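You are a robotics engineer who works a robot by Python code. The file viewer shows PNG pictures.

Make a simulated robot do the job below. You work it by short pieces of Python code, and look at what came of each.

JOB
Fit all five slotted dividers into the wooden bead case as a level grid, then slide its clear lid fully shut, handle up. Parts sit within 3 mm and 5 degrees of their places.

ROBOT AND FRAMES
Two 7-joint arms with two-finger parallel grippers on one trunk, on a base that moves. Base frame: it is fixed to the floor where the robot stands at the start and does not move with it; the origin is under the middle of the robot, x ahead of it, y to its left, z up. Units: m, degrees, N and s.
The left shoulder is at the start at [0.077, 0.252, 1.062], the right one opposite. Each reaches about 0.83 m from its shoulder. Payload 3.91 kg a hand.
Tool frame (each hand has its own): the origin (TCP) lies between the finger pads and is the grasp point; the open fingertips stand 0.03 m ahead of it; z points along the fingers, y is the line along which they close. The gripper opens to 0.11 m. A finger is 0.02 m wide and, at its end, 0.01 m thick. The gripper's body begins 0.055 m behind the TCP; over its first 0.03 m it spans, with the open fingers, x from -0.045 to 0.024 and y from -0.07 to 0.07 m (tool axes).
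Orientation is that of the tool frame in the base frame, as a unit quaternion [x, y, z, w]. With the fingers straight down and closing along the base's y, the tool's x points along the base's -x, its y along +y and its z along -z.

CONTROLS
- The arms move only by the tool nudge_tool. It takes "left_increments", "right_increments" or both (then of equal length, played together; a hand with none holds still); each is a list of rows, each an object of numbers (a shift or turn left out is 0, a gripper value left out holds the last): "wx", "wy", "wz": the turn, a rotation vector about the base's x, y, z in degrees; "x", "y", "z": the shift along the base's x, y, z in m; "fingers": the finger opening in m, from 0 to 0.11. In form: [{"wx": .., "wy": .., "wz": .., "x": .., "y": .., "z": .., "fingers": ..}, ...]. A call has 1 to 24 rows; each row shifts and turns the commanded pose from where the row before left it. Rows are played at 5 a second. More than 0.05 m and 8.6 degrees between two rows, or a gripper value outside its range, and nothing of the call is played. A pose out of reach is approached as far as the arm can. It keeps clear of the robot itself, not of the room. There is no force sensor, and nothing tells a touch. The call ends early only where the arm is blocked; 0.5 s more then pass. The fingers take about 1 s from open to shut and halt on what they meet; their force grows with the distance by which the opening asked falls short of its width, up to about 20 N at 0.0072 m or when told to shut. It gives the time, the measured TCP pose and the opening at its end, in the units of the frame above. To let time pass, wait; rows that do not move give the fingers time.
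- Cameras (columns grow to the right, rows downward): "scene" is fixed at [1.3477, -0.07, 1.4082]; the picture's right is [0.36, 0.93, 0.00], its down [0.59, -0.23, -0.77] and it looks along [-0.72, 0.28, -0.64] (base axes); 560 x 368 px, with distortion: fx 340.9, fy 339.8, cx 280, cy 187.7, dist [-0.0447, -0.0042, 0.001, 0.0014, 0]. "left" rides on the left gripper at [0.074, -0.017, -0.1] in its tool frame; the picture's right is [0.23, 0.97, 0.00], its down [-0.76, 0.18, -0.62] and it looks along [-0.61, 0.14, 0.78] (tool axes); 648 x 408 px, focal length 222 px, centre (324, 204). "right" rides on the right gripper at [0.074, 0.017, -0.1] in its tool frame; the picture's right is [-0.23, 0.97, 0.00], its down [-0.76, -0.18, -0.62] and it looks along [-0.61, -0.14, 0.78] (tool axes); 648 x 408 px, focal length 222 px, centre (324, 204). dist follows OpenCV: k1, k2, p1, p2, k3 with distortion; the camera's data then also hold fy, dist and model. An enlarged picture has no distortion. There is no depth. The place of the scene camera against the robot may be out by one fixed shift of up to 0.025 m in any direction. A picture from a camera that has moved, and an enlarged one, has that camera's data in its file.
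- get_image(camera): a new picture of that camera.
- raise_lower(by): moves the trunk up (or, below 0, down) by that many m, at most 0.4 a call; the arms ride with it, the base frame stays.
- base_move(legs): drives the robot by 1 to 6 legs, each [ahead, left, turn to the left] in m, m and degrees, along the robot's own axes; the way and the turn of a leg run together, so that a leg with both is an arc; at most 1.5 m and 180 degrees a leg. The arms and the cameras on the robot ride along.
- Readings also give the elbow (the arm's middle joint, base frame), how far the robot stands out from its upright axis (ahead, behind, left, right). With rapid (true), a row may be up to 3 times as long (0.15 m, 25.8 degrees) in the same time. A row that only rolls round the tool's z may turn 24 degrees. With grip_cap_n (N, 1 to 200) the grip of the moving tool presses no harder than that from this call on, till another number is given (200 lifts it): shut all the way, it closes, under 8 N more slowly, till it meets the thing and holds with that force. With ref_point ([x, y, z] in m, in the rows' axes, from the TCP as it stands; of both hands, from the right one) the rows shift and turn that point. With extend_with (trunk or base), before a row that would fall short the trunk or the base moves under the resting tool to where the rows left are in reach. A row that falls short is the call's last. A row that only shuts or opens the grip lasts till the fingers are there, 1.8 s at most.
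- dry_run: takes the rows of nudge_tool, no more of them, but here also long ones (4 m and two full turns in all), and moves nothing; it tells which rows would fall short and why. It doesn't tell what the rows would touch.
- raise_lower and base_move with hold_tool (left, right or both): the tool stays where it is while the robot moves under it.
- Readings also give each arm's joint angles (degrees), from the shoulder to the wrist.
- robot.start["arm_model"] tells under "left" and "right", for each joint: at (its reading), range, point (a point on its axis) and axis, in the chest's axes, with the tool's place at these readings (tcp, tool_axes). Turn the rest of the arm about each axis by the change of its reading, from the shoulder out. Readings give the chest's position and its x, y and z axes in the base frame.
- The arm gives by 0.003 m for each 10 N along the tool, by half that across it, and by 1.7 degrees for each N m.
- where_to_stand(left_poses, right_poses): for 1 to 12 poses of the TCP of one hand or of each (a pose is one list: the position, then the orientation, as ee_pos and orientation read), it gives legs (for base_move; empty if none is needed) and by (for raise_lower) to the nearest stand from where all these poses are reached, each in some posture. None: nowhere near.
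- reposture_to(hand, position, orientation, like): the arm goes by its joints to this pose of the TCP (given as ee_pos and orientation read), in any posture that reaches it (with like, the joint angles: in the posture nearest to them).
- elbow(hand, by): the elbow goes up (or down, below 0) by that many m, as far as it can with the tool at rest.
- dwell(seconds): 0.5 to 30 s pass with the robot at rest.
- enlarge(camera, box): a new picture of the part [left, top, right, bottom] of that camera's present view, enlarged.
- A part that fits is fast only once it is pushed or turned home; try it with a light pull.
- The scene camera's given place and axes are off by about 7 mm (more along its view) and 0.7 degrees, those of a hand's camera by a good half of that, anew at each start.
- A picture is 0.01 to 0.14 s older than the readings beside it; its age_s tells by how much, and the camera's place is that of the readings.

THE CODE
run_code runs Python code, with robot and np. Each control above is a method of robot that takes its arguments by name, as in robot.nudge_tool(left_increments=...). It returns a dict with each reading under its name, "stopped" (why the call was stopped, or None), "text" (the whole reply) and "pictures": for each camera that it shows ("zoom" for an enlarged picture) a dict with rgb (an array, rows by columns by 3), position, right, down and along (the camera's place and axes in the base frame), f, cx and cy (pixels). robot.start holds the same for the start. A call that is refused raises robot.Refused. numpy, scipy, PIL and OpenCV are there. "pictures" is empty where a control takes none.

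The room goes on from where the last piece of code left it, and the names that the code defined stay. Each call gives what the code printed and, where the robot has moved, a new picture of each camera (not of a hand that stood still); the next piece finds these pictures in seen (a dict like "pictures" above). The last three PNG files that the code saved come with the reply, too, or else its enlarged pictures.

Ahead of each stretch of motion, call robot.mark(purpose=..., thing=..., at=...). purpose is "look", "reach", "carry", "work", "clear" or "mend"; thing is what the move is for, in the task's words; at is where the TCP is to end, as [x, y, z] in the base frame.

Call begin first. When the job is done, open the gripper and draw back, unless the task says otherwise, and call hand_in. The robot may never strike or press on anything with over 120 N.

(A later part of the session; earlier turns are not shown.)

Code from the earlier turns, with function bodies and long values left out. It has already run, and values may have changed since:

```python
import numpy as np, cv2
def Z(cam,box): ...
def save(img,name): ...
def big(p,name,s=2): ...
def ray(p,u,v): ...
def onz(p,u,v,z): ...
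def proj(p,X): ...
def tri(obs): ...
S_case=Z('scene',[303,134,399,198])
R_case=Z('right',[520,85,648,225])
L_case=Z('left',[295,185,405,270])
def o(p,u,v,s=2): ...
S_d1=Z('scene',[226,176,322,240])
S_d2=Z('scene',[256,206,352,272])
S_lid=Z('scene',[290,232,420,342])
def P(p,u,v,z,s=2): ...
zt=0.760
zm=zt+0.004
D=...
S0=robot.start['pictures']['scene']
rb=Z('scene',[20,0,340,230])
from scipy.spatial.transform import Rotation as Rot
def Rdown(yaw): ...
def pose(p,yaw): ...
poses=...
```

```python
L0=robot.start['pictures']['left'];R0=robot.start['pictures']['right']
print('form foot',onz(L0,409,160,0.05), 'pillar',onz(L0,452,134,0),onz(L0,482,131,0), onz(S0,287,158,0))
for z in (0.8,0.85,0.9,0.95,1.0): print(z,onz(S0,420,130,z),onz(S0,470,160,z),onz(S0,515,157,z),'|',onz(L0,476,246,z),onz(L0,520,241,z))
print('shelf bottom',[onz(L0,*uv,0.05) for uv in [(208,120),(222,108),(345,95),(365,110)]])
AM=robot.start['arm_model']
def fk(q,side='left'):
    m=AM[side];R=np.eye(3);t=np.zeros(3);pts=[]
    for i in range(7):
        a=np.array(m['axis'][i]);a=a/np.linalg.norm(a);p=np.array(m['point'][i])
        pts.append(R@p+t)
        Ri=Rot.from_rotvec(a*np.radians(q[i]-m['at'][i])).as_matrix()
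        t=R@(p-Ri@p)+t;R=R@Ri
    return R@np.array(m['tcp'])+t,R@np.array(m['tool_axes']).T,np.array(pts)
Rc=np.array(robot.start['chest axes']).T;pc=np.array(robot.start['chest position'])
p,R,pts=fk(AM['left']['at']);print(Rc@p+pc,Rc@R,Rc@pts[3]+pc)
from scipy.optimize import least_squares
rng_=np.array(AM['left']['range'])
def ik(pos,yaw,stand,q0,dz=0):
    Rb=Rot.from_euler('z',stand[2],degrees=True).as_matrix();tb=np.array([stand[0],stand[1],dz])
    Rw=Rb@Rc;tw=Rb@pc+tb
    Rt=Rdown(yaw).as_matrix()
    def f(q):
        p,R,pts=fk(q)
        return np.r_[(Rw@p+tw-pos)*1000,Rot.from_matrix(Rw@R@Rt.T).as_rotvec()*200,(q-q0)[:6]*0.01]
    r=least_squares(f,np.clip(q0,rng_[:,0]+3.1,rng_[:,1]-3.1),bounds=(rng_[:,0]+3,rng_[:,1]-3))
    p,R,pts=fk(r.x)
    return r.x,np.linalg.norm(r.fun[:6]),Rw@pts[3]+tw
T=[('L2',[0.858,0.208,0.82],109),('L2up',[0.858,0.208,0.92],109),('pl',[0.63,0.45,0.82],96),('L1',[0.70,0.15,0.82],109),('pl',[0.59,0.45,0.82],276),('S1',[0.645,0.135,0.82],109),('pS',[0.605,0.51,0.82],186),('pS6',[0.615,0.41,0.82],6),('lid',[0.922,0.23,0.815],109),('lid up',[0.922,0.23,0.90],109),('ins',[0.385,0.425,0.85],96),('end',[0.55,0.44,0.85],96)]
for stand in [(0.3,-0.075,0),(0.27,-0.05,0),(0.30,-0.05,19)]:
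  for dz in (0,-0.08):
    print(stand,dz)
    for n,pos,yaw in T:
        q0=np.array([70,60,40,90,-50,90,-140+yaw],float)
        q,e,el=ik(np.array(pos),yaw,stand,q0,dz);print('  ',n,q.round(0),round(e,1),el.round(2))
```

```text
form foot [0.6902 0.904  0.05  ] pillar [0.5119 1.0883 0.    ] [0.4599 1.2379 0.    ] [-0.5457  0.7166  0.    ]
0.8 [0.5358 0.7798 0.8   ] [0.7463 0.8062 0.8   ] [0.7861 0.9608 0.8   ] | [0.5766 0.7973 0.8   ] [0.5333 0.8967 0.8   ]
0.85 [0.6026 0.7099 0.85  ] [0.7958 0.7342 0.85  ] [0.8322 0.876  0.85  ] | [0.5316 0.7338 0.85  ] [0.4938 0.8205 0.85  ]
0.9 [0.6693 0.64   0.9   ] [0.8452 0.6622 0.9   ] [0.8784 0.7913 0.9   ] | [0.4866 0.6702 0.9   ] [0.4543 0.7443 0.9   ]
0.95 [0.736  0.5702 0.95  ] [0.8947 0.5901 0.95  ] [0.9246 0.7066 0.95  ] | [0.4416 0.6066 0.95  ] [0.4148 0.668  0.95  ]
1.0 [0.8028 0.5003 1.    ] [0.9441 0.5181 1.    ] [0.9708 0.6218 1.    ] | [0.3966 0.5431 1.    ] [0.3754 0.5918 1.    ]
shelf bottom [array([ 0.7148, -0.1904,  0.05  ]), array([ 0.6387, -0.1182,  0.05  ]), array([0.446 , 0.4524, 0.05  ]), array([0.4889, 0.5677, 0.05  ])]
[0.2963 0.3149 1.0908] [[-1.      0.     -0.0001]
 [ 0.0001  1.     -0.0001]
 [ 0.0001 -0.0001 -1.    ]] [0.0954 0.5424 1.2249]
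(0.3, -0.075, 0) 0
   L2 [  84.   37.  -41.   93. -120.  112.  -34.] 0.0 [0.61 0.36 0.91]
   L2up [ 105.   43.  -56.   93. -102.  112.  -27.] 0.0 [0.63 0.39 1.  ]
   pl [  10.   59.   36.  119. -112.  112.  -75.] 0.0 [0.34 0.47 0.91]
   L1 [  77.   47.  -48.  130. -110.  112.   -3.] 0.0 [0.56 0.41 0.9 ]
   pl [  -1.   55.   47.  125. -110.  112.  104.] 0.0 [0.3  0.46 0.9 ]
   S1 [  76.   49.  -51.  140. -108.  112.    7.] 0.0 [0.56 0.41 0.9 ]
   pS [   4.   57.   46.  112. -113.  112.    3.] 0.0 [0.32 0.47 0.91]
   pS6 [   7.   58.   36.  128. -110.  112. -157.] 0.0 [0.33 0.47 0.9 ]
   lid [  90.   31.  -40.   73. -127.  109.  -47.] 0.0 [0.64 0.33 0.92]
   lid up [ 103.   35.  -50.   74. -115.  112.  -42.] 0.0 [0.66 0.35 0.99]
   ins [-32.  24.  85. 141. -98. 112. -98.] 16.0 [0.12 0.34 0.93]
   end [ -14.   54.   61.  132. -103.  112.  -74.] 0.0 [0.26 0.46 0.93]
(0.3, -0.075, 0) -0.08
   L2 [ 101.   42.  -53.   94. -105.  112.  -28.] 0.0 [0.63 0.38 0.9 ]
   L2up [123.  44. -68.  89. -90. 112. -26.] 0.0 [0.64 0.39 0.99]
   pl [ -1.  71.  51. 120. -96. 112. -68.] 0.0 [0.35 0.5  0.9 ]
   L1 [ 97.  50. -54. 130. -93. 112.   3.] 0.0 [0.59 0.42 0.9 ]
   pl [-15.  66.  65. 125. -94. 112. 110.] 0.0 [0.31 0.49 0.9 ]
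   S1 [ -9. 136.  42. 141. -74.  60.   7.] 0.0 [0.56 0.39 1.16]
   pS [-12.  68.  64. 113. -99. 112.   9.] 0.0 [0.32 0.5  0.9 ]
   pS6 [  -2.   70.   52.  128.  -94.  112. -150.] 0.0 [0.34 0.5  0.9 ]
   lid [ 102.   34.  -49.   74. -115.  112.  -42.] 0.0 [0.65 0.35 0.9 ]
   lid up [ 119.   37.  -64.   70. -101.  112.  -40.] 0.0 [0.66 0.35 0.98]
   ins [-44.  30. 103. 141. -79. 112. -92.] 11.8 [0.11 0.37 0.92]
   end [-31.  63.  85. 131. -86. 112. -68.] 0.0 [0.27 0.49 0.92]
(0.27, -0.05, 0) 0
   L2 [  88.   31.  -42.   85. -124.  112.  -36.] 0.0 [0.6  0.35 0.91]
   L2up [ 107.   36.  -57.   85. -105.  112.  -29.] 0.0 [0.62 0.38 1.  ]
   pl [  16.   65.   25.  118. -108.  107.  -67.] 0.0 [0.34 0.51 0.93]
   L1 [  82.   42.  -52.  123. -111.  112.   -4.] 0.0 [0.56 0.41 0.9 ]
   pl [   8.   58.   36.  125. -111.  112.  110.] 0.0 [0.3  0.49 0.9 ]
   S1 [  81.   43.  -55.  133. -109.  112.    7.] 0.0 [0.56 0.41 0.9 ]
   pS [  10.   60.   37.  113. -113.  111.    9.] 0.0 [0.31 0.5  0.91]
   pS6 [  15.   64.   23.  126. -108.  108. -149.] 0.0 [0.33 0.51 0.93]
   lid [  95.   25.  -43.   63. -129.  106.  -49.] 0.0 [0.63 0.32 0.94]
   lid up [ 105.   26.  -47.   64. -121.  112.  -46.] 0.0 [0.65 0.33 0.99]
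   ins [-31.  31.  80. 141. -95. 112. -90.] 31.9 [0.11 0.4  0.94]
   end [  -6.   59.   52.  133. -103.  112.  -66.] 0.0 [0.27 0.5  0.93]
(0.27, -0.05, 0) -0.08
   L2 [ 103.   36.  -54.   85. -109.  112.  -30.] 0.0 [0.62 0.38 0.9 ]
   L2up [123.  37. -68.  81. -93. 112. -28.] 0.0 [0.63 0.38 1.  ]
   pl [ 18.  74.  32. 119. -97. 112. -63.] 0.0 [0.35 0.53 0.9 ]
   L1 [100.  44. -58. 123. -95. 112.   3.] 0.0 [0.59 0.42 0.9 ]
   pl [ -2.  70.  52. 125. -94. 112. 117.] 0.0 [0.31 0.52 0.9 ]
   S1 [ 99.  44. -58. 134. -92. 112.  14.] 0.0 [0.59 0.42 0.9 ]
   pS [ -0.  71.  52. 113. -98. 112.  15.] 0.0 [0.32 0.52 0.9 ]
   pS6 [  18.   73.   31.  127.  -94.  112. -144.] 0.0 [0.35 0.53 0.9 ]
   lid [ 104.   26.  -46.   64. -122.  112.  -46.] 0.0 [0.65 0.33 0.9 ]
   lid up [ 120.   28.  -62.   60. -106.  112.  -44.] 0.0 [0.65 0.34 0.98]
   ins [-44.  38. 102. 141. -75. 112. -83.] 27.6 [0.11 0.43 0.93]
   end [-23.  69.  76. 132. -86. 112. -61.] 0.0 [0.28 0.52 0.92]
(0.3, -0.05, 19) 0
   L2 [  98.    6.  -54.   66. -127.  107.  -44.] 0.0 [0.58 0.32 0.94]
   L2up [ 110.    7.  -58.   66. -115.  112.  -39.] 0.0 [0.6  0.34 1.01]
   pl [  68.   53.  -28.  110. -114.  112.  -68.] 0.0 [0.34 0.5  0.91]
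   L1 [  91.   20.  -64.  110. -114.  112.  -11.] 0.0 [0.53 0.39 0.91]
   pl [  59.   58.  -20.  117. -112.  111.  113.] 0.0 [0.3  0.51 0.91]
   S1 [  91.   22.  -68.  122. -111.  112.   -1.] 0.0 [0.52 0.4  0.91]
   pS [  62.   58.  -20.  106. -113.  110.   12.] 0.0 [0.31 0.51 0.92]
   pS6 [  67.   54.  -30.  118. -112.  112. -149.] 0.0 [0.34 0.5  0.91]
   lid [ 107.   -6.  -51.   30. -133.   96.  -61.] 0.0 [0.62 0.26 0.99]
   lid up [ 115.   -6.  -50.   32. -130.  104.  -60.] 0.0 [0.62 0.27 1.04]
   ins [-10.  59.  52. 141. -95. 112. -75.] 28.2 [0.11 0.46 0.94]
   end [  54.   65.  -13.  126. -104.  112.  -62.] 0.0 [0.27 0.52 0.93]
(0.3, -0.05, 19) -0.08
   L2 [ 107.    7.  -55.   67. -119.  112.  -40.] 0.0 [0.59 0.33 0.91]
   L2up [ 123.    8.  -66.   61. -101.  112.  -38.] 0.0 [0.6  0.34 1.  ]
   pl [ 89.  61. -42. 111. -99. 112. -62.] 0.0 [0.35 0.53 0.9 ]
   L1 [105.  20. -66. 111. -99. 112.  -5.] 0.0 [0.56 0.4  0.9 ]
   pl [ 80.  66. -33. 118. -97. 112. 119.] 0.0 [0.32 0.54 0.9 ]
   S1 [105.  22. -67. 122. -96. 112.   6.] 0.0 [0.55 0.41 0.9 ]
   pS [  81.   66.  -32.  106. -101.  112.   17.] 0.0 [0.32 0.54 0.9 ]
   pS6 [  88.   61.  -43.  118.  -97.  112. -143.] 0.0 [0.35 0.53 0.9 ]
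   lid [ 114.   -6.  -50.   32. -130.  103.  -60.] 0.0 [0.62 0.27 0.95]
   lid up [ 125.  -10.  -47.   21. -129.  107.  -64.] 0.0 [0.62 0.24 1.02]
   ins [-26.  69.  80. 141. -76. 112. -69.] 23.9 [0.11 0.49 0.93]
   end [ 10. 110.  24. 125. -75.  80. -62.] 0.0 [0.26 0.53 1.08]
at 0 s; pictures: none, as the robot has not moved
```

```python
def ikm(pos,yaw,stand,q0,dz=0):
    Rb=Rot.from_euler('z',stand[2],degrees=True).as_matrix();tb=np.array([stand[0],stand[1],dz])
    Rw=Rb@Rc;tw=Rb@pc+tb
    Rt=Rdown(yaw).as_matrix();mid=rng_.mean(1);hw=(rng_[:,1]-rng_[:,0])/2
    def f(q):
        p,R,pts=fk(q)
        return np.r_[(Rw@p+tw-pos)*1000,Rot.from_matrix(Rw@R@Rt.T).as_rotvec()*200,((q-mid)/hw)**3*1.0]
    r=least_squares(f,np.clip(q0,rng_[:,0]+1.1,rng_[:,1]-1.1),bounds=(rng_[:,0]+1,rng_[:,1]-1),max_nfev=60)
    p,R,pts=fk(r.x)
    return r.x,np.linalg.norm(r.fun[:6]),Rw@pts[3]+tw
for stand in [(0.28,-0.15,0),(0.27,-0.18,-10),(0.32,-0.15,10)]:
    print(stand)
    for n,pos,yaw in T:
        q0=np.array([70,90,10,110,-70,85,-140+yaw],float)
        q,e,el=ikm(np.array(pos),yaw,stand,q0,0);print('  ',n,q.round(0),round(e,1),el.round(2))
```

```text
(0.28, -0.15, 0)
   L2 [117.  52. -92.  85. -92.  84. -39.] 0.0 [0.58 0.35 1.04]
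   L2up [130.  52. -94.  85. -85.  93. -39.] 0.0 [0.58 0.35 1.09]
   pl [ 46. 109. -41. 103. -76.  61. -84.] 0.0 [0.36 0.42 1.15]
   L1 [113.  67. -89. 125. -97.  86. -12.] 0.0 [0.51 0.4  1.04]
   pl [ 57. 113. -55. 109. -76.  58.  95.] 0.0 [0.33 0.42 1.17]
   S1 [110.  70. -88. 137. -99.  87.  -4.] 0.0 [0.5  0.4  1.03]
   pS [ 50. 110. -49.  94. -70.  60.  -7.] 0.0 [0.35 0.42 1.16]
   pS6 [  66.  107.  -55.  113.  -84.   66. -164.] 0.0 [0.33 0.43 1.13]
   lid [114.  42. -85.  61. -95.  87. -52.] 0.0 [0.62 0.3  1.03]
   lid up [127.  42. -94.  62. -86.  91. -52.] 0.0 [0.62 0.3  1.08]
   ins [  79.  145.  -89.  130.  -76.   49. -104.] 0.0 [0.17 0.32 1.24]
   end [ 75. 119. -66. 116. -78.  64. -85.] 0.0 [0.27 0.41 1.17]
(0.27, -0.18, -10)
   L2 [ 99.  70. -69.  90. -98.  90. -42.] 0.1 [0.57 0.33 1.02]
   L2up [126.  71. -86.  90. -89.  97. -42.] 0.0 [0.58 0.33 1.07]
   pl [ 69. 117. -72.  98. -70.  57. -95.] 0.0 [0.38 0.37 1.17]
   L1 [ 86.  87. -63. 129. -97.  84. -19.] 0.0 [0.49 0.37 1.05]
   pl [ 68. 123. -77. 103. -67.  52.  81.] 0.0 [0.36 0.36 1.19]
   S1 [ 23. 108. -12. 141. -95.  63.  -9.] 0.0 [0.49 0.36 1.15]
   pS [ 62. 118. -74.  87. -57.  54. -22.] 0.0 [0.39 0.37 1.18]
   pS6 [ 109.  118.  -92.  110.  -90.   75. -171.] 7.1 [0.32 0.38 1.09]
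   lid [ 101.   59.  -65.   69. -102.   92.  -54.] 0.0 [0.62 0.29 1.  ]
   lid up [115.  61. -72.  69. -98.  99. -53.] 0.0 [0.62 0.29 1.05]
   ins [  49.  146. -103.  120.  -22.   25. -155.] 0.0 [0.35 0.28 1.31]
   end [ 83. 130. -83. 110. -73.  60. -97.] 0.0 [0.29 0.35 1.19]
(0.32, -0.15, 10)
   L2 [120.  41. -95.  84. -91.  83. -38.] 0.0 [0.59 0.35 1.05]
   L2up [131.  41. -95.  84. -83.  91. -38.] 0.0 [0.58 0.35 1.1 ]
   pl [ 64.  90. -40. 104. -92.  82. -79.] 0.0 [0.32 0.44 1.06]
   L1 [117.  55. -94. 124. -97.  85. -11.] 0.0 [0.52 0.4  1.04]
   pl [ 35. 109. -28. 110. -79.  61.  98.] 0.0 [0.32 0.43 1.16]
   S1 [116.  58. -94. 136. -99.  86.  -3.] 0.0 [0.5  0.41 1.04]
   pS [ 23. 108. -18.  96. -73.  62.  -4.] 0.0 [0.34 0.43 1.15]
   pS6 [  27.  103.  -14.  114.  -85.   67. -162.] 0.0 [0.33 0.44 1.13]
   lid [118.  31. -94.  60. -90.  84. -51.] 0.0 [0.62 0.3  1.04]
   lid up [128.  31. -96.  61. -84.  90. -51.] 0.0 [0.62 0.31 1.09]
   ins [ 89. 136. -84. 132. -83.  61. -99.] 0.0 [0.13 0.33 1.18]
   end [ 58. 113. -47. 118. -79.  65. -83.] 0.0 [0.27 0.42 1.17]
at 0 s; pictures: none, as the robot has not moved
```

```python
PIC={'S0':S0,'L0':L0,'R0':R0}
def rd(r):
    global ST
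    ST=r
    print('stopped',r['stopped'],'t',r['clock'],'L',np.array(r['left_ee_pos']),np.array(r['left_orientation']),r['left_grip_width'],'q',r['left_joint angles'],'el',r['left_elbow'])
robot.mark(purpose='reach',thing='long slotted divider',at=[0.575,0.175,1.09])
r=robot.base_move(legs=[[0.28,-0.14,0]])
print(r['text']); rd(r)
```

```text
clock: 2.5
left_ee_pos: [0.578, 0.1734, 1.0923]
left_orientation: [0.001, 1.0, 0.0, 0.0]
left_grip_width: 0.1098
left_joint angles: [34.6, 116.3, 35.3, 131.9, -45.4, 96.5, -127.4]
left_elbow: [0.3768, 0.4028, 1.2264]
right_ee_pos: [0.7146, -0.1399, 1.0128]
right_orientation: [0.0, 1.0, 0.0, 0.0]
right_grip_width: 0.1097
right_joint angles: [136.4, 13.4, -81.3, 99.8, -74.2, 99.1, -91.3]
right_elbow: [0.6769, -0.4407, 1.1439]
trunk travel left (down, up): [-0.325, 0.189]
robot x, y, heading: [0.283, -0.1444, -0.0]
stands out: [0.487, 0.311, 0.62, 0.358]
chest position: [0.3425, -0.1406, 1.0728]
chest axes: [[0.8455, 0.0, -0.534], [0.0001, 1.0, 0.0003], [0.534, -0.0003, 0.8455]]
stopped None t 2.5 L [0.578  0.1734 1.0923] [0.001 1.    0.    0.   ] 0.1098 q [34.6, 116.3, 35.3, 131.9, -45.4, 96.5, -127.4] el [0.3768, 0.4028, 1.2264]
at 2 s; pictures: scene, right, left
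```

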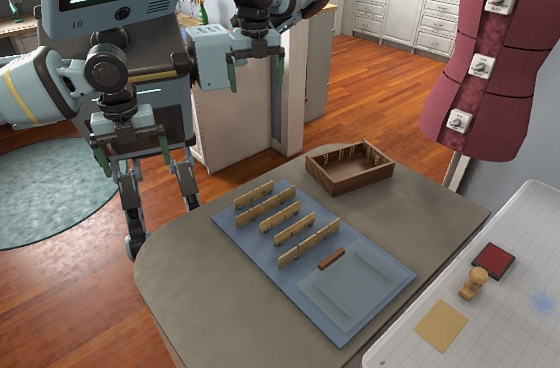

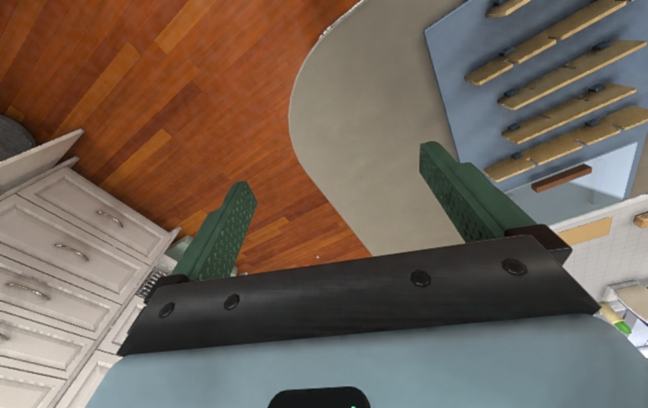

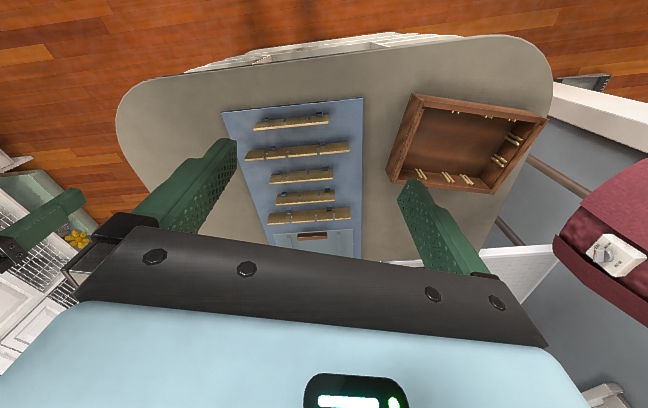

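```python
def mosaic(cam,box,s=6):
    W,H=(560,368) if cam=='scene' else (648,408)
    tw,th=W/s,H/s
    x0,y0,x1,y1=box
    nx=max(1,int(np.ceil((x1-x0)/(tw-4))));ny=max(1,int(np.ceil((y1-y0)/(th-4))))
    tiles=[]
    for j in range(ny):
        for i in range(nx):
            a=min(x0-2+i*(tw-4),W-tw);b=min(y0-2+j*(th-4),H-th);a=max(a,0);b=max(b,0)
            tiles.append(Z(cam,[float(a),float(b),float(a+tw),float(b+th)]))
    f0,cx0,cy0=(340.9,280,187.7) if cam=='scene' else (221.6,324,204)
    f=tiles[0]['f'];k=f/f0
    cx=(cx0-x0)*k;cy=(cy0-y0)*k
    cx=tiles[0]['cx']+round(cx-tiles[0]['cx']);cy=tiles[0]['cy']+round(cy-tiles[0]['cy'])
    Wo,Ho=int((x1-x0)*k),int((y1-y0)*k)
    acc=np.zeros((Ho,Wo,3));wt=np.zeros((Ho,Wo))
    for t in tiles:
        sc=f/t['f']
        M=np.array([[sc,0,cx-0.5-sc*(t['cx']-0.5)],[0,sc,cy-0.5-sc*(t['cy']-0.5)]])
        h,w=t['rgb'].shape[:2]
        m=np.minimum.outer(np.minimum(np.arange(h)+.5,h-np.arange(h)-.5),np.minimum(np.arange(w)+.5,w-np.arange(w)-.5)).clip(0,20).astype(np.float32)
        im=cv2.warpAffine(t['rgb'].astype(np.float32),M,(Wo,Ho),flags=cv2.INTER_CUBIC,borderMode=cv2.BORDER_REPLICATE)
        mm=cv2.warpAffine(m,M,(Wo,Ho))
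        acc+=im*mm[...,None];wt+=mm
    out={k_:v for k_,v in tiles[0].items() if k_!='rgb'}
    out.update(rgb=(acc/np.maximum(wt,1e-6)[...,None]).clip(0,255).astype(np.uint8),cx=cx,cy=cy,f=f,cam=cam)
    if cam!='scene':
        out['tcp']=np.array(ST[cam+'_ee_pos']);out['quat']=np.array(ST[cam+'_orientation'])
    return out
import time
t=time.time()
PIC['L1case']=mosaic('left',[380,85,555,200])
PIC['L1div']=mosaic('left',[215,90,375,255])
PIC['R1div']=mosaic('right',[415,0,648,215],s=5)
print(time.time()-t)
for n,k in zip('abc',['L1case','L1div','R1div']):
    save(PIC[k]['rgb'],n+'.png');print({a:b for a,b in PIC[k].items() if a!='rgb'},PIC[k]['rgb'].shape)
```

```text
22.52180576324463
{'position': array([0.5059, 0.1575, 1.1936]), 'right': array([-0.229 ,  0.9735, -0.0003]), 'down': array([0.7605, 0.1791, 0.6242]), 'along': array([ 0.6076,  0.1427, -0.7813]), 'f': 1329.7, 'cx': -336.0, 'cy': 714.0, 'age_s': 0.12, 'cam': 'left', 'tcp': array([0.578 , 0.1734, 1.0923]), 'quat': array([0.001, 1.   , 0.   , 0.   ])} (690, 1050, 3)
{'position': array([0.5059, 0.1575, 1.1936]), 'right': array([-0.229 ,  0.9735, -0.0003]), 'down': array([0.7605, 0.1791, 0.6242]), 'along': array([ 0.6076,  0.1427, -0.7813]), 'f': 1329.7, 'cx': 654.0, 'cy': 684.0, 'age_s': 0.12, 'cam': 'left', 'tcp': array([0.578 , 0.1734, 1.0923]), 'quat': array([0.001, 1.   , 0.   , 0.   ])} (990, 960, 3)
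{'position': array([ 0.6407, -0.123 ,  1.1143]), 'right': array([0.2271, 0.9739, 0.0017]), 'down': array([ 0.7617, -0.1788,  0.6228]), 'along': array([ 0.6068, -0.1401, -0.7825]), 'f': 1108.0, 'cx': -455.0, 'cy': 1020.0, 'age_s': 0.104, 'cam': 'right', 'tcp': array([ 0.7146, -0.1399,  1.0128]), 'quat': array([0., 1., 0., 0.])} (1075, 1165, 3)
at 2 s; pictures: a.png, b.png, c.png
```

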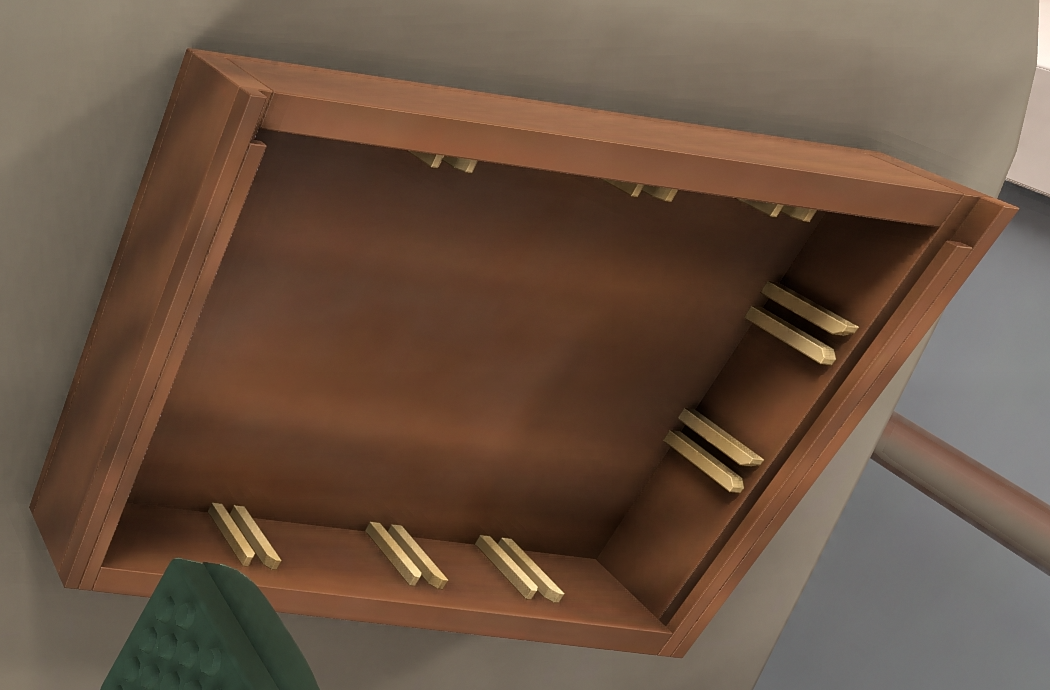

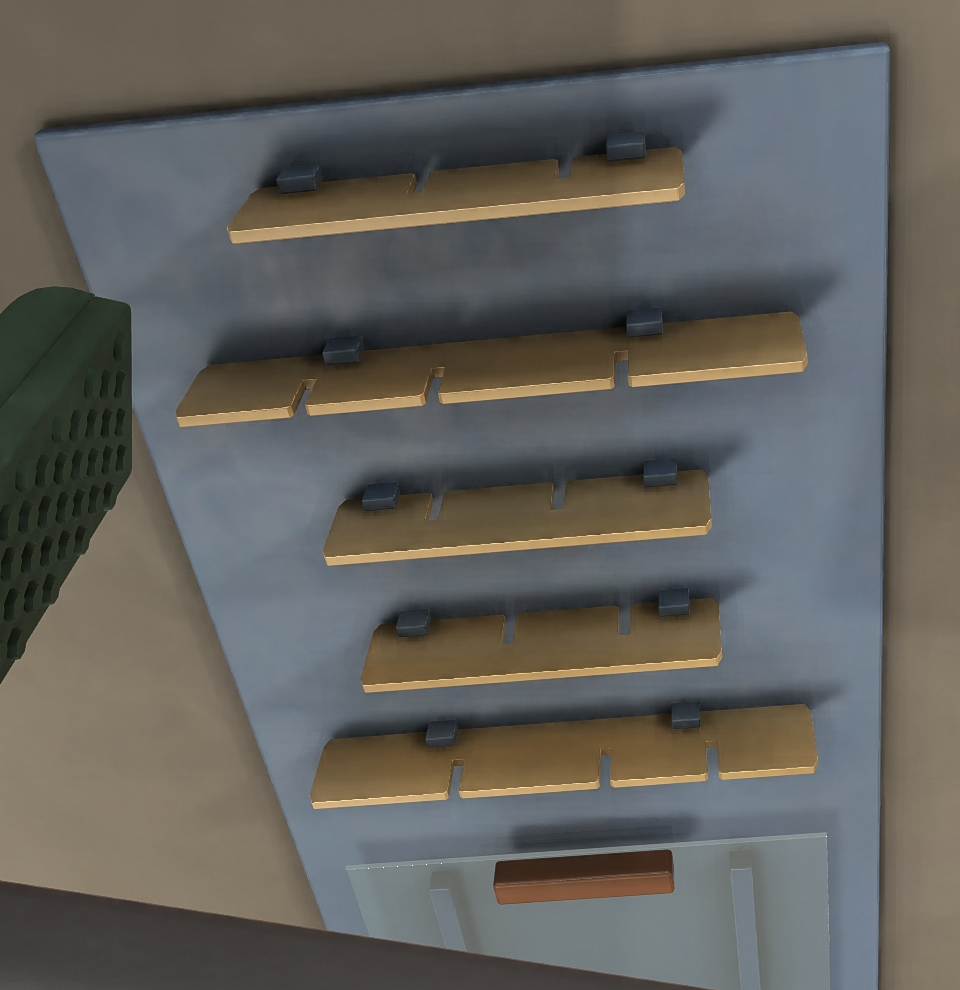

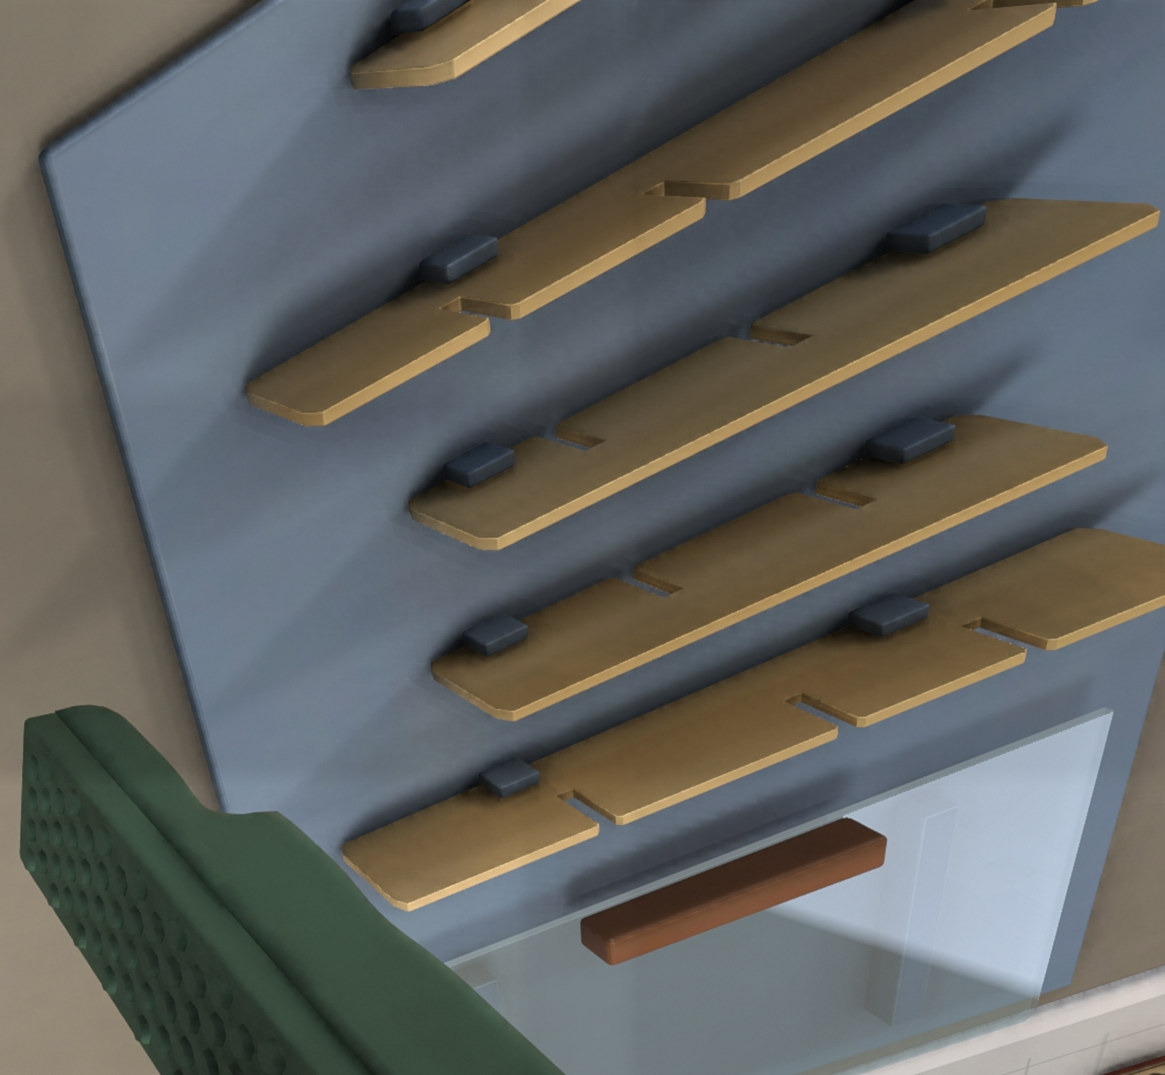

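```python
def crop(p,box,s=4,gam=1.0):
    x0,y0,x1,y1=box;im=p['rgb'][y0:y1,x0:x1]
    im=(255*(im/255.)**gam).astype(np.uint8)
    return cv2.resize(im,None,fx=s,fy=s,interpolation=cv2.INTER_CUBIC)
save(np.hstack([crop(PIC['L1case'],[170,30,320,180],4,.7),crop(PIC['L1case'],[890,150,1040,300],4,.7)]),'a.png')
save(np.hstack([crop(PIC['L1case'],[650,270,880,500],3,.7),crop(PIC['L1case'],[470,460,700,690],3,.7)]),'b.png')
save(np.vstack([np.hstack([crop(S_case,[150,250,230,330],7,.7),crop(S_case,[475,130,555,210],7,.7)]),np.hstack([crop(S_case,[315,15,395,95],7,.7),crop(S_case,[265,60,345,140],7,.7)])]),'c.png')
```

```text
at 2 s; pictures: a.png, b.png, c.png
```

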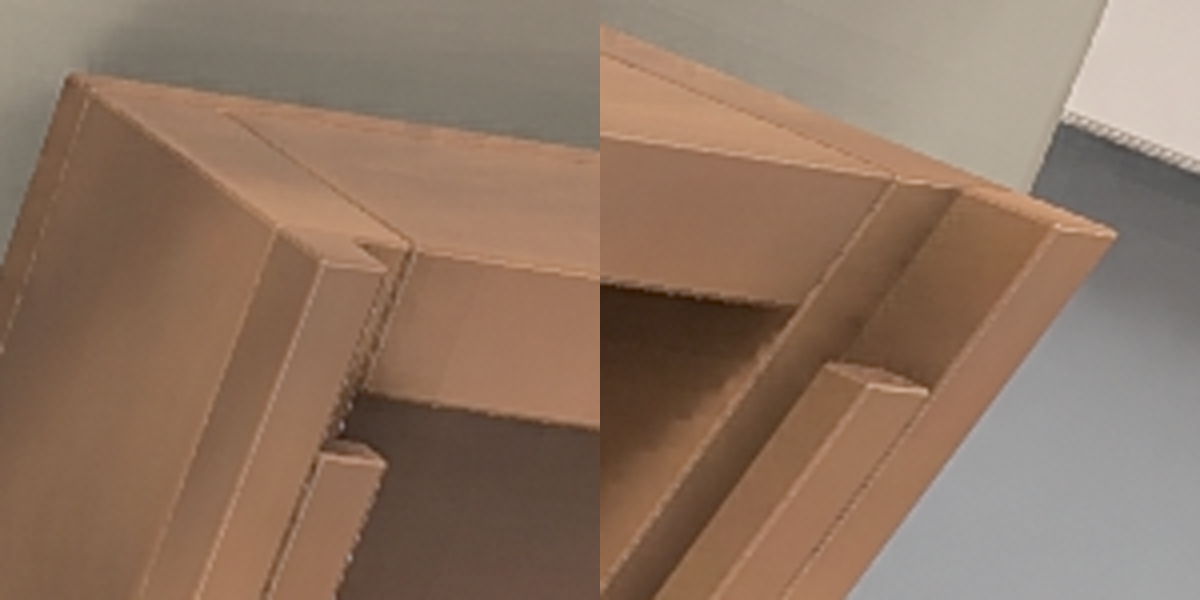

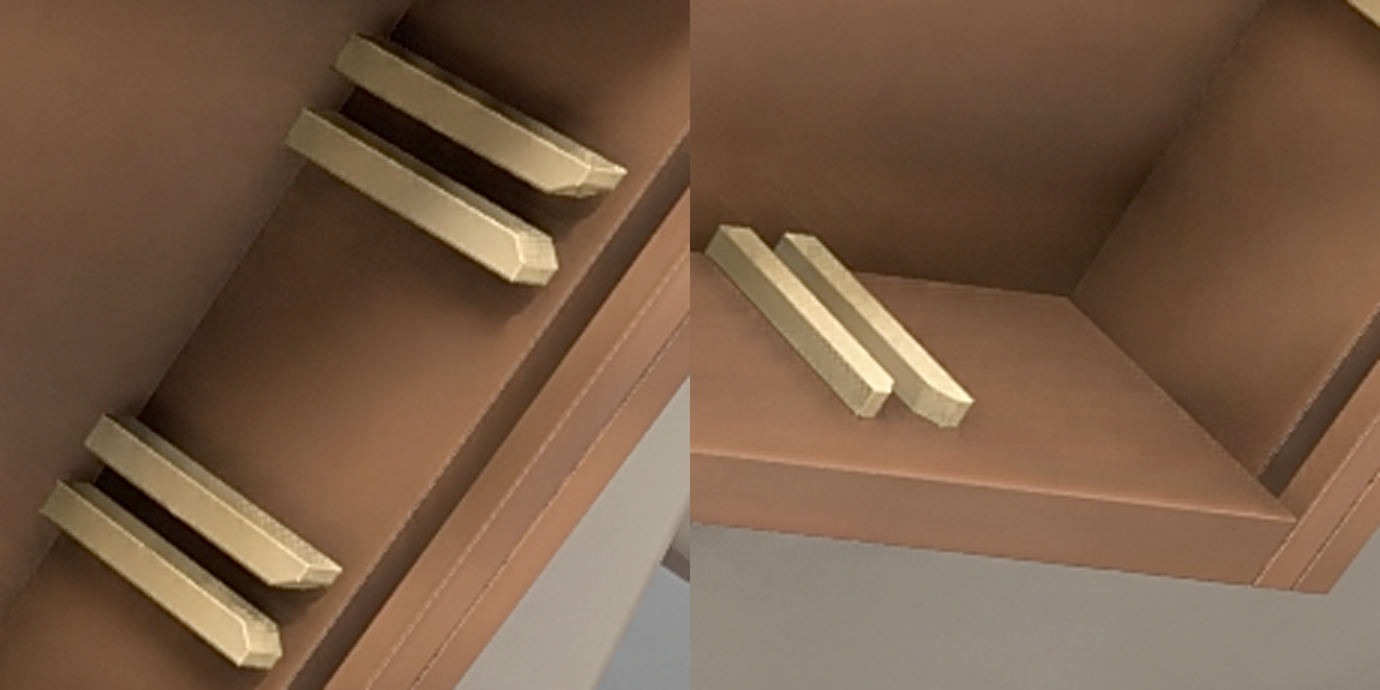

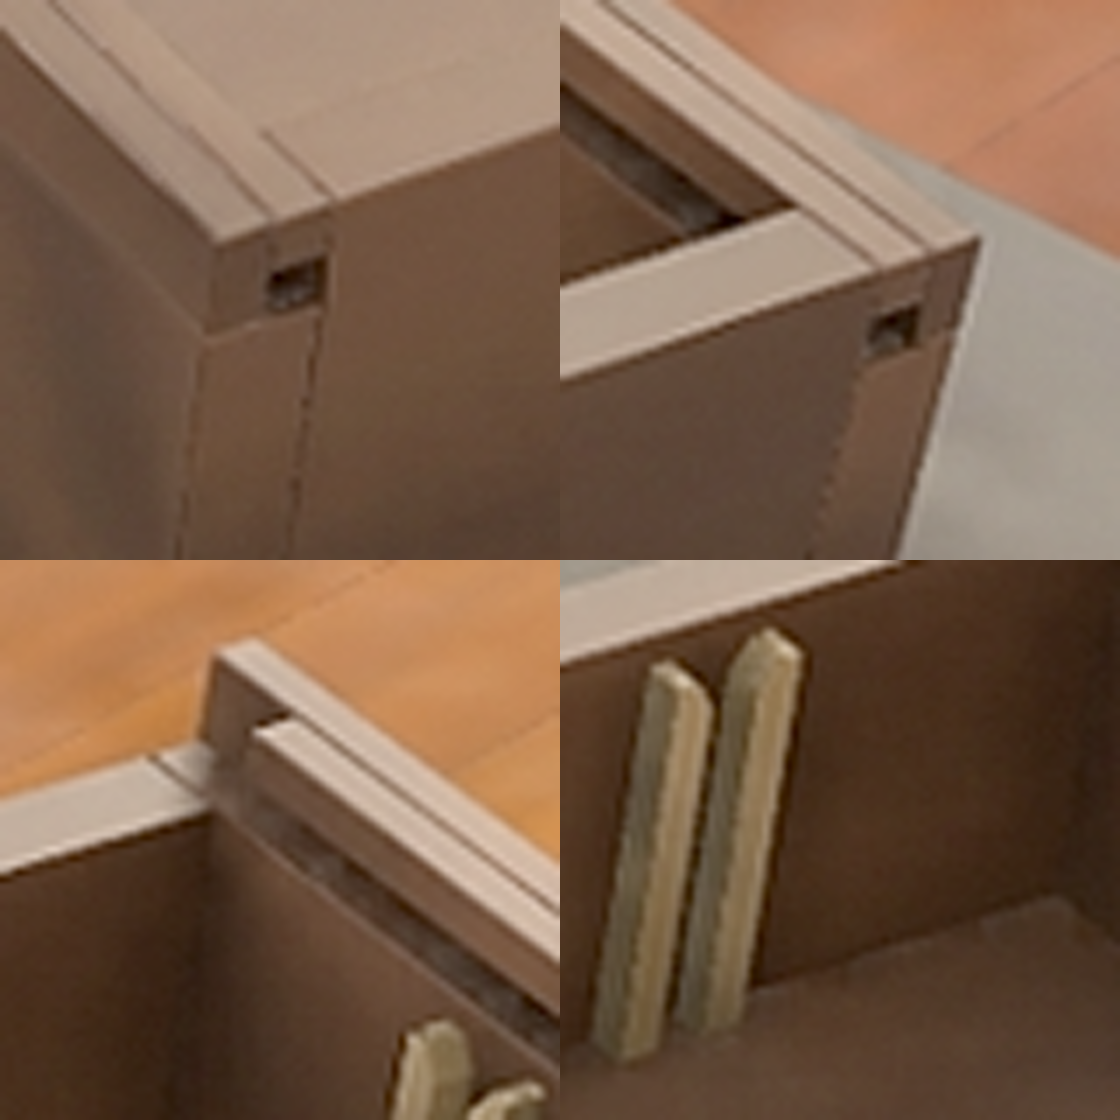

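```python
src=r'''
import numpy as np, cv2
from scipy.spatial.transform import Rotation as Rot
from scipy.optimize import least_squares
from scipy.ndimage import map_coordinates, gaussian_filter1d
def T6(p):
    T=np.eye(4);T[:3,:3]=Rot.from_euler('xyz',p[3:6],degrees=True).as_matrix();T[:3,3]=p[:3];return T
def P6(T): return np.r_[T[:3,3],Rot.from_matrix(T[:3,:3]).as_euler('xyz',degrees=True)]
def camT(p):
    T=np.eye(4);T[:3,:3]=Rot.from_matrix(np.array([p['right'],p['down'],p['along']]).T).as_matrix();T[:3,3]=p['position'];return T
def ap(T,X): return X@T[:3,:3].T+T[:3,3]
def pr(p,Xc): return np.stack([Xc[:,0]/Xc[:,2]*p['f']+p['cx']-.5,Xc[:,1]/Xc[:,2]*p['f']+p['cy']-.5],1)
def case_model(s):
    a,b,w,ws,tf,hf,hg,hs,lp,rw,rd,rg,hr=[s[k] for k in 'a b w ws tf hf hg hs lp rw rd rg hr'.split()]
    E=[];B=[([-a,-b,0],[a,b,tf]),([-a,-b,0],[-a+w,b,hf]),([a-w,-b+w,0],[a,b-w,hs])]
    for g in (-1,1):
        B+=[([-a,g*(b-w),0],[a,g*b,hf]),([-a,g*(b-ws),0],[a,g*b,hs]),([-a+lp,g*(b-w),hg],[a,g*b,hs])]
        E+=[([-a,g*b,0],[a,g*b,0]),([g*a,-b,0],[g*a,b,0]),([-a,g*b,0],[-a,g*b,hs]),([a,g*b,0],[a,g*b,hs]),
            ([-a,g*b,hs],[a,g*b,hs]),([-a+lp,g*(b-w),hs],[a-w,g*(b-w),hs]),([-a+lp,g*(b-w),hg],[a-w,g*(b-w),hg]),
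            ([-a+w,g*(b-w),hf],[a-w,g*(b-w),hf]),([-a+lp,g*(b-w),hs],[-a+lp,g*(b-ws),hs]),([-a,g*(b-ws),hs],[-a+lp,g*(b-ws),hs]),
            ([-a,g*(b-ws),hf],[-a+lp,g*(b-ws),hf]),
            ([-a+w,g*(b-w),tf],[a-w,g*(b-w),tf]),([g*(a-w),-b+w,tf],[g*(a-w),b-w,tf])]
        for ax,cs in ((0,[s['v1'],s['v2'],s['v3']]),(1,[s['u1'],s['u2']])):
            wl=g*((a if ax==0 else b)-w);fr=wl-g*rd
            def Q(n,c,z): return [n,c,z] if ax==0 else [c,n,z]
            for c in cs:
                for h in (-1,1):
                    c0=c+h*rg/2;c1=c+h*(rg/2+rw)
                    B.append((Q(wl,c0,tf),Q(fr,c1,hr)))
                    for cc in (c0,c1):
                        E+=[(Q(fr,cc,tf),Q(fr,cc,hr)),(Q(wl,cc,tf),Q(wl,cc,hr))]
                    E.append((Q(fr,c0,tf),Q(fr,c1,tf)))
    E+=[([-a,-b+w,hf],[-a,b-w,hf]),([-a+w,-b+w,hf],[-a+w,b-w,hf]),([a,-b,hs],[a,b,hs]),([a-w,-b+w,hs],[a-w,b-w,hs])]
    return np.array(E,float),np.array(B,float)
def div_model(s,long):
    # local x along the length (case v for long, case u for short), y thickness, z up from its bottom edge
    L=(s['LL'] if long else s['LS'])/2;H=s['H'];t=s['t']/2;sw=s['sw']/2;sd=s['sd'];cx=s['chx'];cz=s['chz'];m=0.001
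    cs=[s['v1'],s['v2'],s['v3']] if long else [s['u1'],s['u2']]
    zf=(lambda z:z) if long else (lambda z:H-z)
    E2=[((-L+cx,0),(L-cx,0)),((-L,cz),(-L,H-cz)),((L,cz),(L,H-cz))]
    xs=[-L+cx]+[x for c in cs for x in (c-sw-m,c+sw+m)]+[L-cx]
    for i in range(0,len(xs),2): E2.append(((xs[i],H),(xs[i+1],H)))
    for c in cs: E2+=[((c-sw,H-sd),(c-sw,H-0.003)),((c+sw,H-sd),(c+sw,H-0.003)),((c-sw,H-sd),(c+sw,H-sd))]
    E=[([p[0],y,zf(p[1])],[q[0],y,zf(q[1])]) for p,q in E2 for y in (-t,t)]
    B=[([-L,-t,zf(0)],[L,t,zf(H-sd)])]
    xs=[-L]+[x for c in cs for x in (c-sw,c+sw)]+[L]
    for i in range(0,len(xs),2): B.append(([xs[i],-t,zf(H-sd-0.001)],[xs[i+1],t,zf(H)]))
    return np.array(E,float),np.array(B,float)
def box_edges(lo,hi):
    E=[]
    for ax in range(3):
        o=[i for i in range(3) if i!=ax]
        for i in (lo,hi):
            for j in (lo,hi):
                p=[0,0,0];p[o[0]]=i[o[0]];p[o[1]]=j[o[1]];q=list(p);p[ax]=lo[ax];q[ax]=hi[ax];E.append((p,q))
    return E
def hidden(X,C,T,B,eps=0.00015):
    if len(B)==0: return np.zeros(len(X),bool)
    Ti=np.linalg.inv(T);X=ap(Ti,X);C=ap(Ti,C[None])[0]
    lo=np.minimum(B[:,0],B[:,1])+eps;hi=np.maximum(B[:,0],B[:,1])-eps
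    d=C-X;d[np.abs(d)<1e-9]=1e-9
    t0=(lo[None]-X[:,None])/d[:,None];t1=(hi[None]-X[:,None])/d[:,None]
    tn=np.minimum(t0,t1).max(2);tx=np.maximum(t0,t1).min(2)
    return ((tn<tx)&(tx>0)&(tn<1)).any(1)
def prep(p):
    if 'img' in p: return
    im=p['rgb'].astype(np.float32)
    p['img']=cv2.GaussianBlur(255*(im/255)**0.7,(0,0),0.8)
    H,W=im.shape[:2];m=np.zeros((H,W),np.uint8)
    if p.get('cam') in('left','right'):
        b=cv2.GaussianBlur(im,(0,0),2)
        m=((b[...,1]>b[...,0]*1.15+2)&(b[...,1]>b[...,2]*1.05)).astype(np.uint8)
        m=cv2.morphologyEx(m,cv2.MORPH_OPEN,np.ones((5,5)))
        poly=np.array([(0,330),(74,292),(132,224),(498,277),(548,345),(648,400),(648,408),(0,408)],float) if p['cam']=='left' else np.array([(0,408),(118,352),(150,300),(535,233),(602,308),(648,340),(648,408)],float)
        poly=(poly-[324,204])*p['f']/221.6+[p['cx'],p['cy']]
        cv2.fillPoly(m,[poly.astype(np.int32)],1)
        m=cv2.dilate(m,np.ones((15,15)))
    p['mask']=m
def samples(p,Tc,objs,oi,step=12):
    T,E,B=objs[oi];Ti=np.linalg.inv(Tc)@T
    A=ap(Ti,E[:,0]);Bb=ap(Ti,E[:,1]);ok=(A[:,2]>0.02)&(Bb[:,2]>0.02)
    a=pr(p,A);b=pr(p,Bb);ln=np.linalg.norm(b-a,axis=1)
    ei=[];tt=[]
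    for i in np.where(ok&(ln>7))[0]:
        n=int(min(60,max(1,ln[i]//step)));ei+=[i]*n;tt+=list((np.arange(n)+.5)/n)
    ei=np.array(ei,int);tt=np.array(tt)
    if len(ei)==0: return ei,tt,np.zeros((0,2)),np.zeros((0,2))
    X=E[ei,0]*(1-tt[:,None])+E[ei,1]*tt[:,None];uv=pr(p,ap(Ti,X));H,W=p['rgb'].shape[:2]
    k=(uv[:,0]>6)&(uv[:,1]>6)&(uv[:,0]<W-7)&(uv[:,1]<H-7)
    Xw=ap(T,X)
    for (T2,E2,B2) in objs: k&=~hidden(Xw,Tc[:3,3],T2,B2)
    ui=np.clip(uv.astype(int),0,[W-1,H-1]);k&=p['mask'][ui[:,1],ui[:,0]]==0
    d=(b-a)[ei]/ln[ei,None]
    return ei[k],tt[k],uv[k],d[k]
def search(p,uv,d,R):
    n=np.stack([-d[:,1],d[:,0]],1);s=np.arange(-R-1,R+1.01,0.5);al=np.arange(-3,3.1,1.5)
    pts=uv[:,None,None]+n[:,None,None]*s[None,:,None,None]+d[:,None,None]*al[None,None,:,None]
    pf=np.stack([map_coordinates(p['img'][...,c],[pts[...,1],pts[...,0]],order=1,mode='nearest').mean(2) for c in range(3)],-1)
    g=np.linalg.norm(gaussian_filter1d(pf,2.0,axis=1,order=1),axis=2)*2
    pk=np.zeros_like(g);pk[:,1:-1]=(g[:,1:-1]>=g[:,:-2])&(g[:,1:-1]>g[:,2:])
    sc=pk*np.sqrt(g)*np.exp(-(s/R)**2*0.8)[None];i=sc.argmax(1).clip(1,len(s)-2);r=np.arange(len(i))
    g0,g1,g2=g[r,i-1],g[r,i],g[r,i+1];off=0.5*(g0-g2)/np.minimum(g0-2*g1+g2,-1e-9)
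    ss=s[i]+0.5*off.clip(-1,1)
    ok=(sc[r,i]>0)&(g1>1.5)
    return uv+n*ss[:,None],n,ok,np.clip(g1/10,0.25,1)
def fit(V,free,build,views,prior=None,Rs=(8,5,3,2),step=12,verbose=True,pts=None):
    # V: dict name->value or array; free: list of (name, index or None, scale); build(V,view)->(pic,Tcam,objs,fit indices)
    V={k:(np.array(v,float) if np.ndim(v) else v) for k,v in V.items()}
    sc=np.array([f[2] for f in free])
    def get(V): return np.array([V[k] if i is None else V[k][i] for k,i,_ in free])/sc
    def put(x):
        W={k:(v.copy() if np.ndim(v) else v) for k,v in V.items()}
        for (k,i,s),v in zip(free,x):
            if i is None: W[k]=v*s
            else: W[k][i]=v*s
        return W
    for R in Rs:
        M=[]
        for vw in views:
            p,Tc,objs,fi=build(V,vw);prep(p);m=[]
            for oi in fi:
                ei,tt,uv,d=samples(p,Tc,objs,oi,step)
                if len(ei)==0: continue
                q,n,ok,w=search(p,uv,d,R);m.append((oi,ei[ok],tt[ok],q[ok],n[ok],w[ok]))
            M.append(m)
        def res(x,parts=False):
            W=put(x);out=[]
            for vw,m in zip(views,M):
                p,Tc,objs,fi=build(W,vw);Ci=np.linalg.inv(Tc)
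                for oi,ei,tt,q,n,w in m:
                    T,E,B=objs[oi];X=E[ei,0]*(1-tt[:,None])+E[ei,1]*tt[:,None]
                    e=((pr(p,ap(Ci@T,X))-q)*n).sum(1)
                    if parts: out.append((vw,oi,len(e),round(float(np.median(np.abs(e))),2) if len(e) else None));continue
                    c=max(0.7,R/4);out.append(w*np.sign(e)*c*np.sqrt(np.log1p((e/c)**2)))
            if parts: return out
            if prior: out.append(np.asarray(prior(W),float))
            return np.concatenate(out)
        r=least_squares(res,get(V),max_nfev=12,diff_step=None);V=put(r.x)
    if verbose: print(res(r.x,True))
    try: V['_sd']=np.sqrt(np.diag(np.linalg.inv(r.jac.T@r.jac)))*sc
    except Exception: pass
    return V
def overlay(V,build,vw,s=1,box=None,step=6,gam=0.8):
    p,Tc,objs,fi=build(V,vw);prep(p)
    im=(255*(p['rgb']/255.)**gam).astype(np.uint8);x0=y0=0
    if box is not None: x0,y0,x1,y1=box;im=im[y0:y1,x0:x1]
    im=cv2.resize(im,None,fx=s,fy=s,interpolation=cv2.INTER_CUBIC)
    cols=[(0,255,255),(255,0,255),(0,255,0),(255,0,0),(0,80,255),(255,255,255),(255,255,0)]
    for oi in range(len(objs)):
        ei,tt,uv,d=samples(p,Tc,objs,oi,step)
        for u in uv: cv2.circle(im,tuple((((u-[x0,y0]+.5)*s-.5)*16).astype(int).tolist()),12,cols[oi%7],-1,cv2.LINE_AA,4)
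    return im
'''
open('vf.py','w').write(src);exec(src)
S_case['cam']='scene';L_case['cam']='left';R_case['cam']='right'
PIC.update(S_case=S_case,L_case=L_case,R_case=R_case,S_d1=S_d1,S_d2=S_d2,S_lid=S_lid)
SH=dict(a=.078,b=.1118,w=.008,ws=.004,tf=.004,hf=.046,hg=.0503,hs=.054,lp=.012,rw=.004,rd=.004,rg=.0046,hr=.038,v1=-.043,v2=.018,v3=.0605,u1=-.031,u2=.014,
        LL=.2066,LS=.139,H=.04,t=.004,sw=.0048,sd=.0205,chx=.002,chz=.004)
# point init of each view against the case
def cpts(s):
    a,b,hs,hf,w,tf=s['a'],s['b'],s['hs'],s['hf'],s['w'],s['tf']
    return dict(A=[-a,-b,0],B=[a,-b,0],C=[-a,-b,hs],D=[a,-b,hs],E=[-a,b,hs],F=[a,b,hs],G=[a,b,0],Hh=[-a,b,0],I=[a-w,b-w,tf],J=[-a,-b+w,hf],K=[-a,b-w,hf],M=[a-w,-b+w,hs],N=[a-w,b-w,hs],O=[-a+w,b-w,tf])
OB={'S_case':(2,dict(A=(31,408),B=(343,735),C=(42,249),D=(362,569),E=(704,53),F=(1069,329),G=(1028,489),O=(675,216))),
'R_case':(2,dict(A=(698,226),B=(582,657),C=(873,302),D=(704,763),J=(888,276),M=(750,733))),
'L_case':(2,dict(A=(231,136),C=(217,276),E=(1138,366),Hh=(1083,224),J=(260,256),K=(1090,339),I=(903,601))),
'L1case':(1,dict(A=(189,48),C=(250,95),B=(30,510),D=(64,587),F=(682,658),E=(1019,208),I=(597,558),J=(273,92),K=(964,194),M=(102,567),N=(671,633)))}
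case0=np.array([0.618,0.449,0.762,0,0,6.])
keys=['a','b','w','hs','hf','tf']
def f(x):
    s=dict(SH);s.update(zip(keys,x[:6]));c=np.r_[x[6:9],0,0,x[9]];out=[]
    for i,(k,(sc,ob)) in enumerate(OB.items()):
        d=x[10+6*i:16+6*i];Tc=camT(PIC[k])@T6(d);cp=cpts(s)
        X=ap(np.linalg.inv(Tc)@T6(c),np.array([cp[n] for n in ob]))
        out+=list((pr(PIC[k],X)-np.array(list(ob.values()))/sc).ravel())
        out+=list(d[:3]/(0.015 if k[0]=='S' else 0.004))+list(d[3:]/0.5)
    out+=list((x[22:25]-x[28:31])/0.001)+list((x[25:28]-x[31:34])/0.15)
    return np.array(out)
r=least_squares(f,np.r_[[SH[k] for k in keys],case0[:3],6,np.zeros(24)],x_scale=np.r_[[.001]*9,.1,([.001]*3+[.1]*3)*4])
print(dict(zip(keys,r.x[:6].round(4))),r.x[6:10]);print(r.x[10:].reshape(4,6));print(r.fun.round(1))
V0=dict(SH);V0.update(zip(keys,r.x[:6]));V0['case']=np.r_[r.x[6:9],0,0,r.x[9]]
for i,k in enumerate(OB): V0['c_'+k]=r.x[10+6*i:16+6*i]
def bcase(V,k): return PIC[k],camT(PIC[k])@T6(V['c_'+k]),[(T6(V['case']),)+case_model(V)],[0]
save(overlay(V0,bcase,'L1case',1.4),'a.png');save(overlay(V0,bcase,'S_case',2.5),'b.png')
```

```text
{'a': np.float64(0.0794), 'b': np.float64(0.1138), 'w': np.float64(0.0098), 'hs': np.float64(0.0544), 'hf': np.float64(0.0457), 'tf': np.float64(0.0055)} [0.6253 0.4543 0.7548 5.9864]
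[[ 0.0141  0.0028 -0.0169 -0.0645 -0.2686 -0.0864]
 [-0.0023 -0.0001  0.0001 -0.0762 -0.3953  0.2383]
 [ 0.0009 -0.0002  0.0002  0.0882 -0.0425 -0.2048]
 [ 0.0009 -0.0004 -0.0002  0.1949  0.0863 -0.224 ]]
[ 0.6 -0.2 -0.6 -0.5 -0.4  0.2  0.4  0.3 -0.   0.2  0.7  0.   0.2  0.1 -1.1 -0.1  0.9  0.2 -1.1 -0.1 -0.5 -0.2  0.1 -0.2  0.   0.8 -0.2  0.1  0.2 -0.1  0.2
 -0.2 -0.4 -0.3 -0.6 -0.   0.  -0.2 -0.8  0.5  0.4  0.8  0.2 -0.   0.1 -0.4  0.1  0.2  0.2  0.1  0.4 -0.8 -1.8  0.6  0.2 -0.   0.1  0.2 -0.1 -0.4 -0.9  0.9
  0.2  0.3  0.  -1.9  0.1  0.5 -0.4  0.1  0.4 -0.1 -0.9  0.8  0.5  0.2  0.1 -0.4 -0.7 -0.5  1.4 -0.4  0.2 -0.1 -0.   0.4  0.2 -0.4  0.   0.3  0.4 -0.7 -0.9
  0.1]
at 2 s; pictures: a.png, b.png
```

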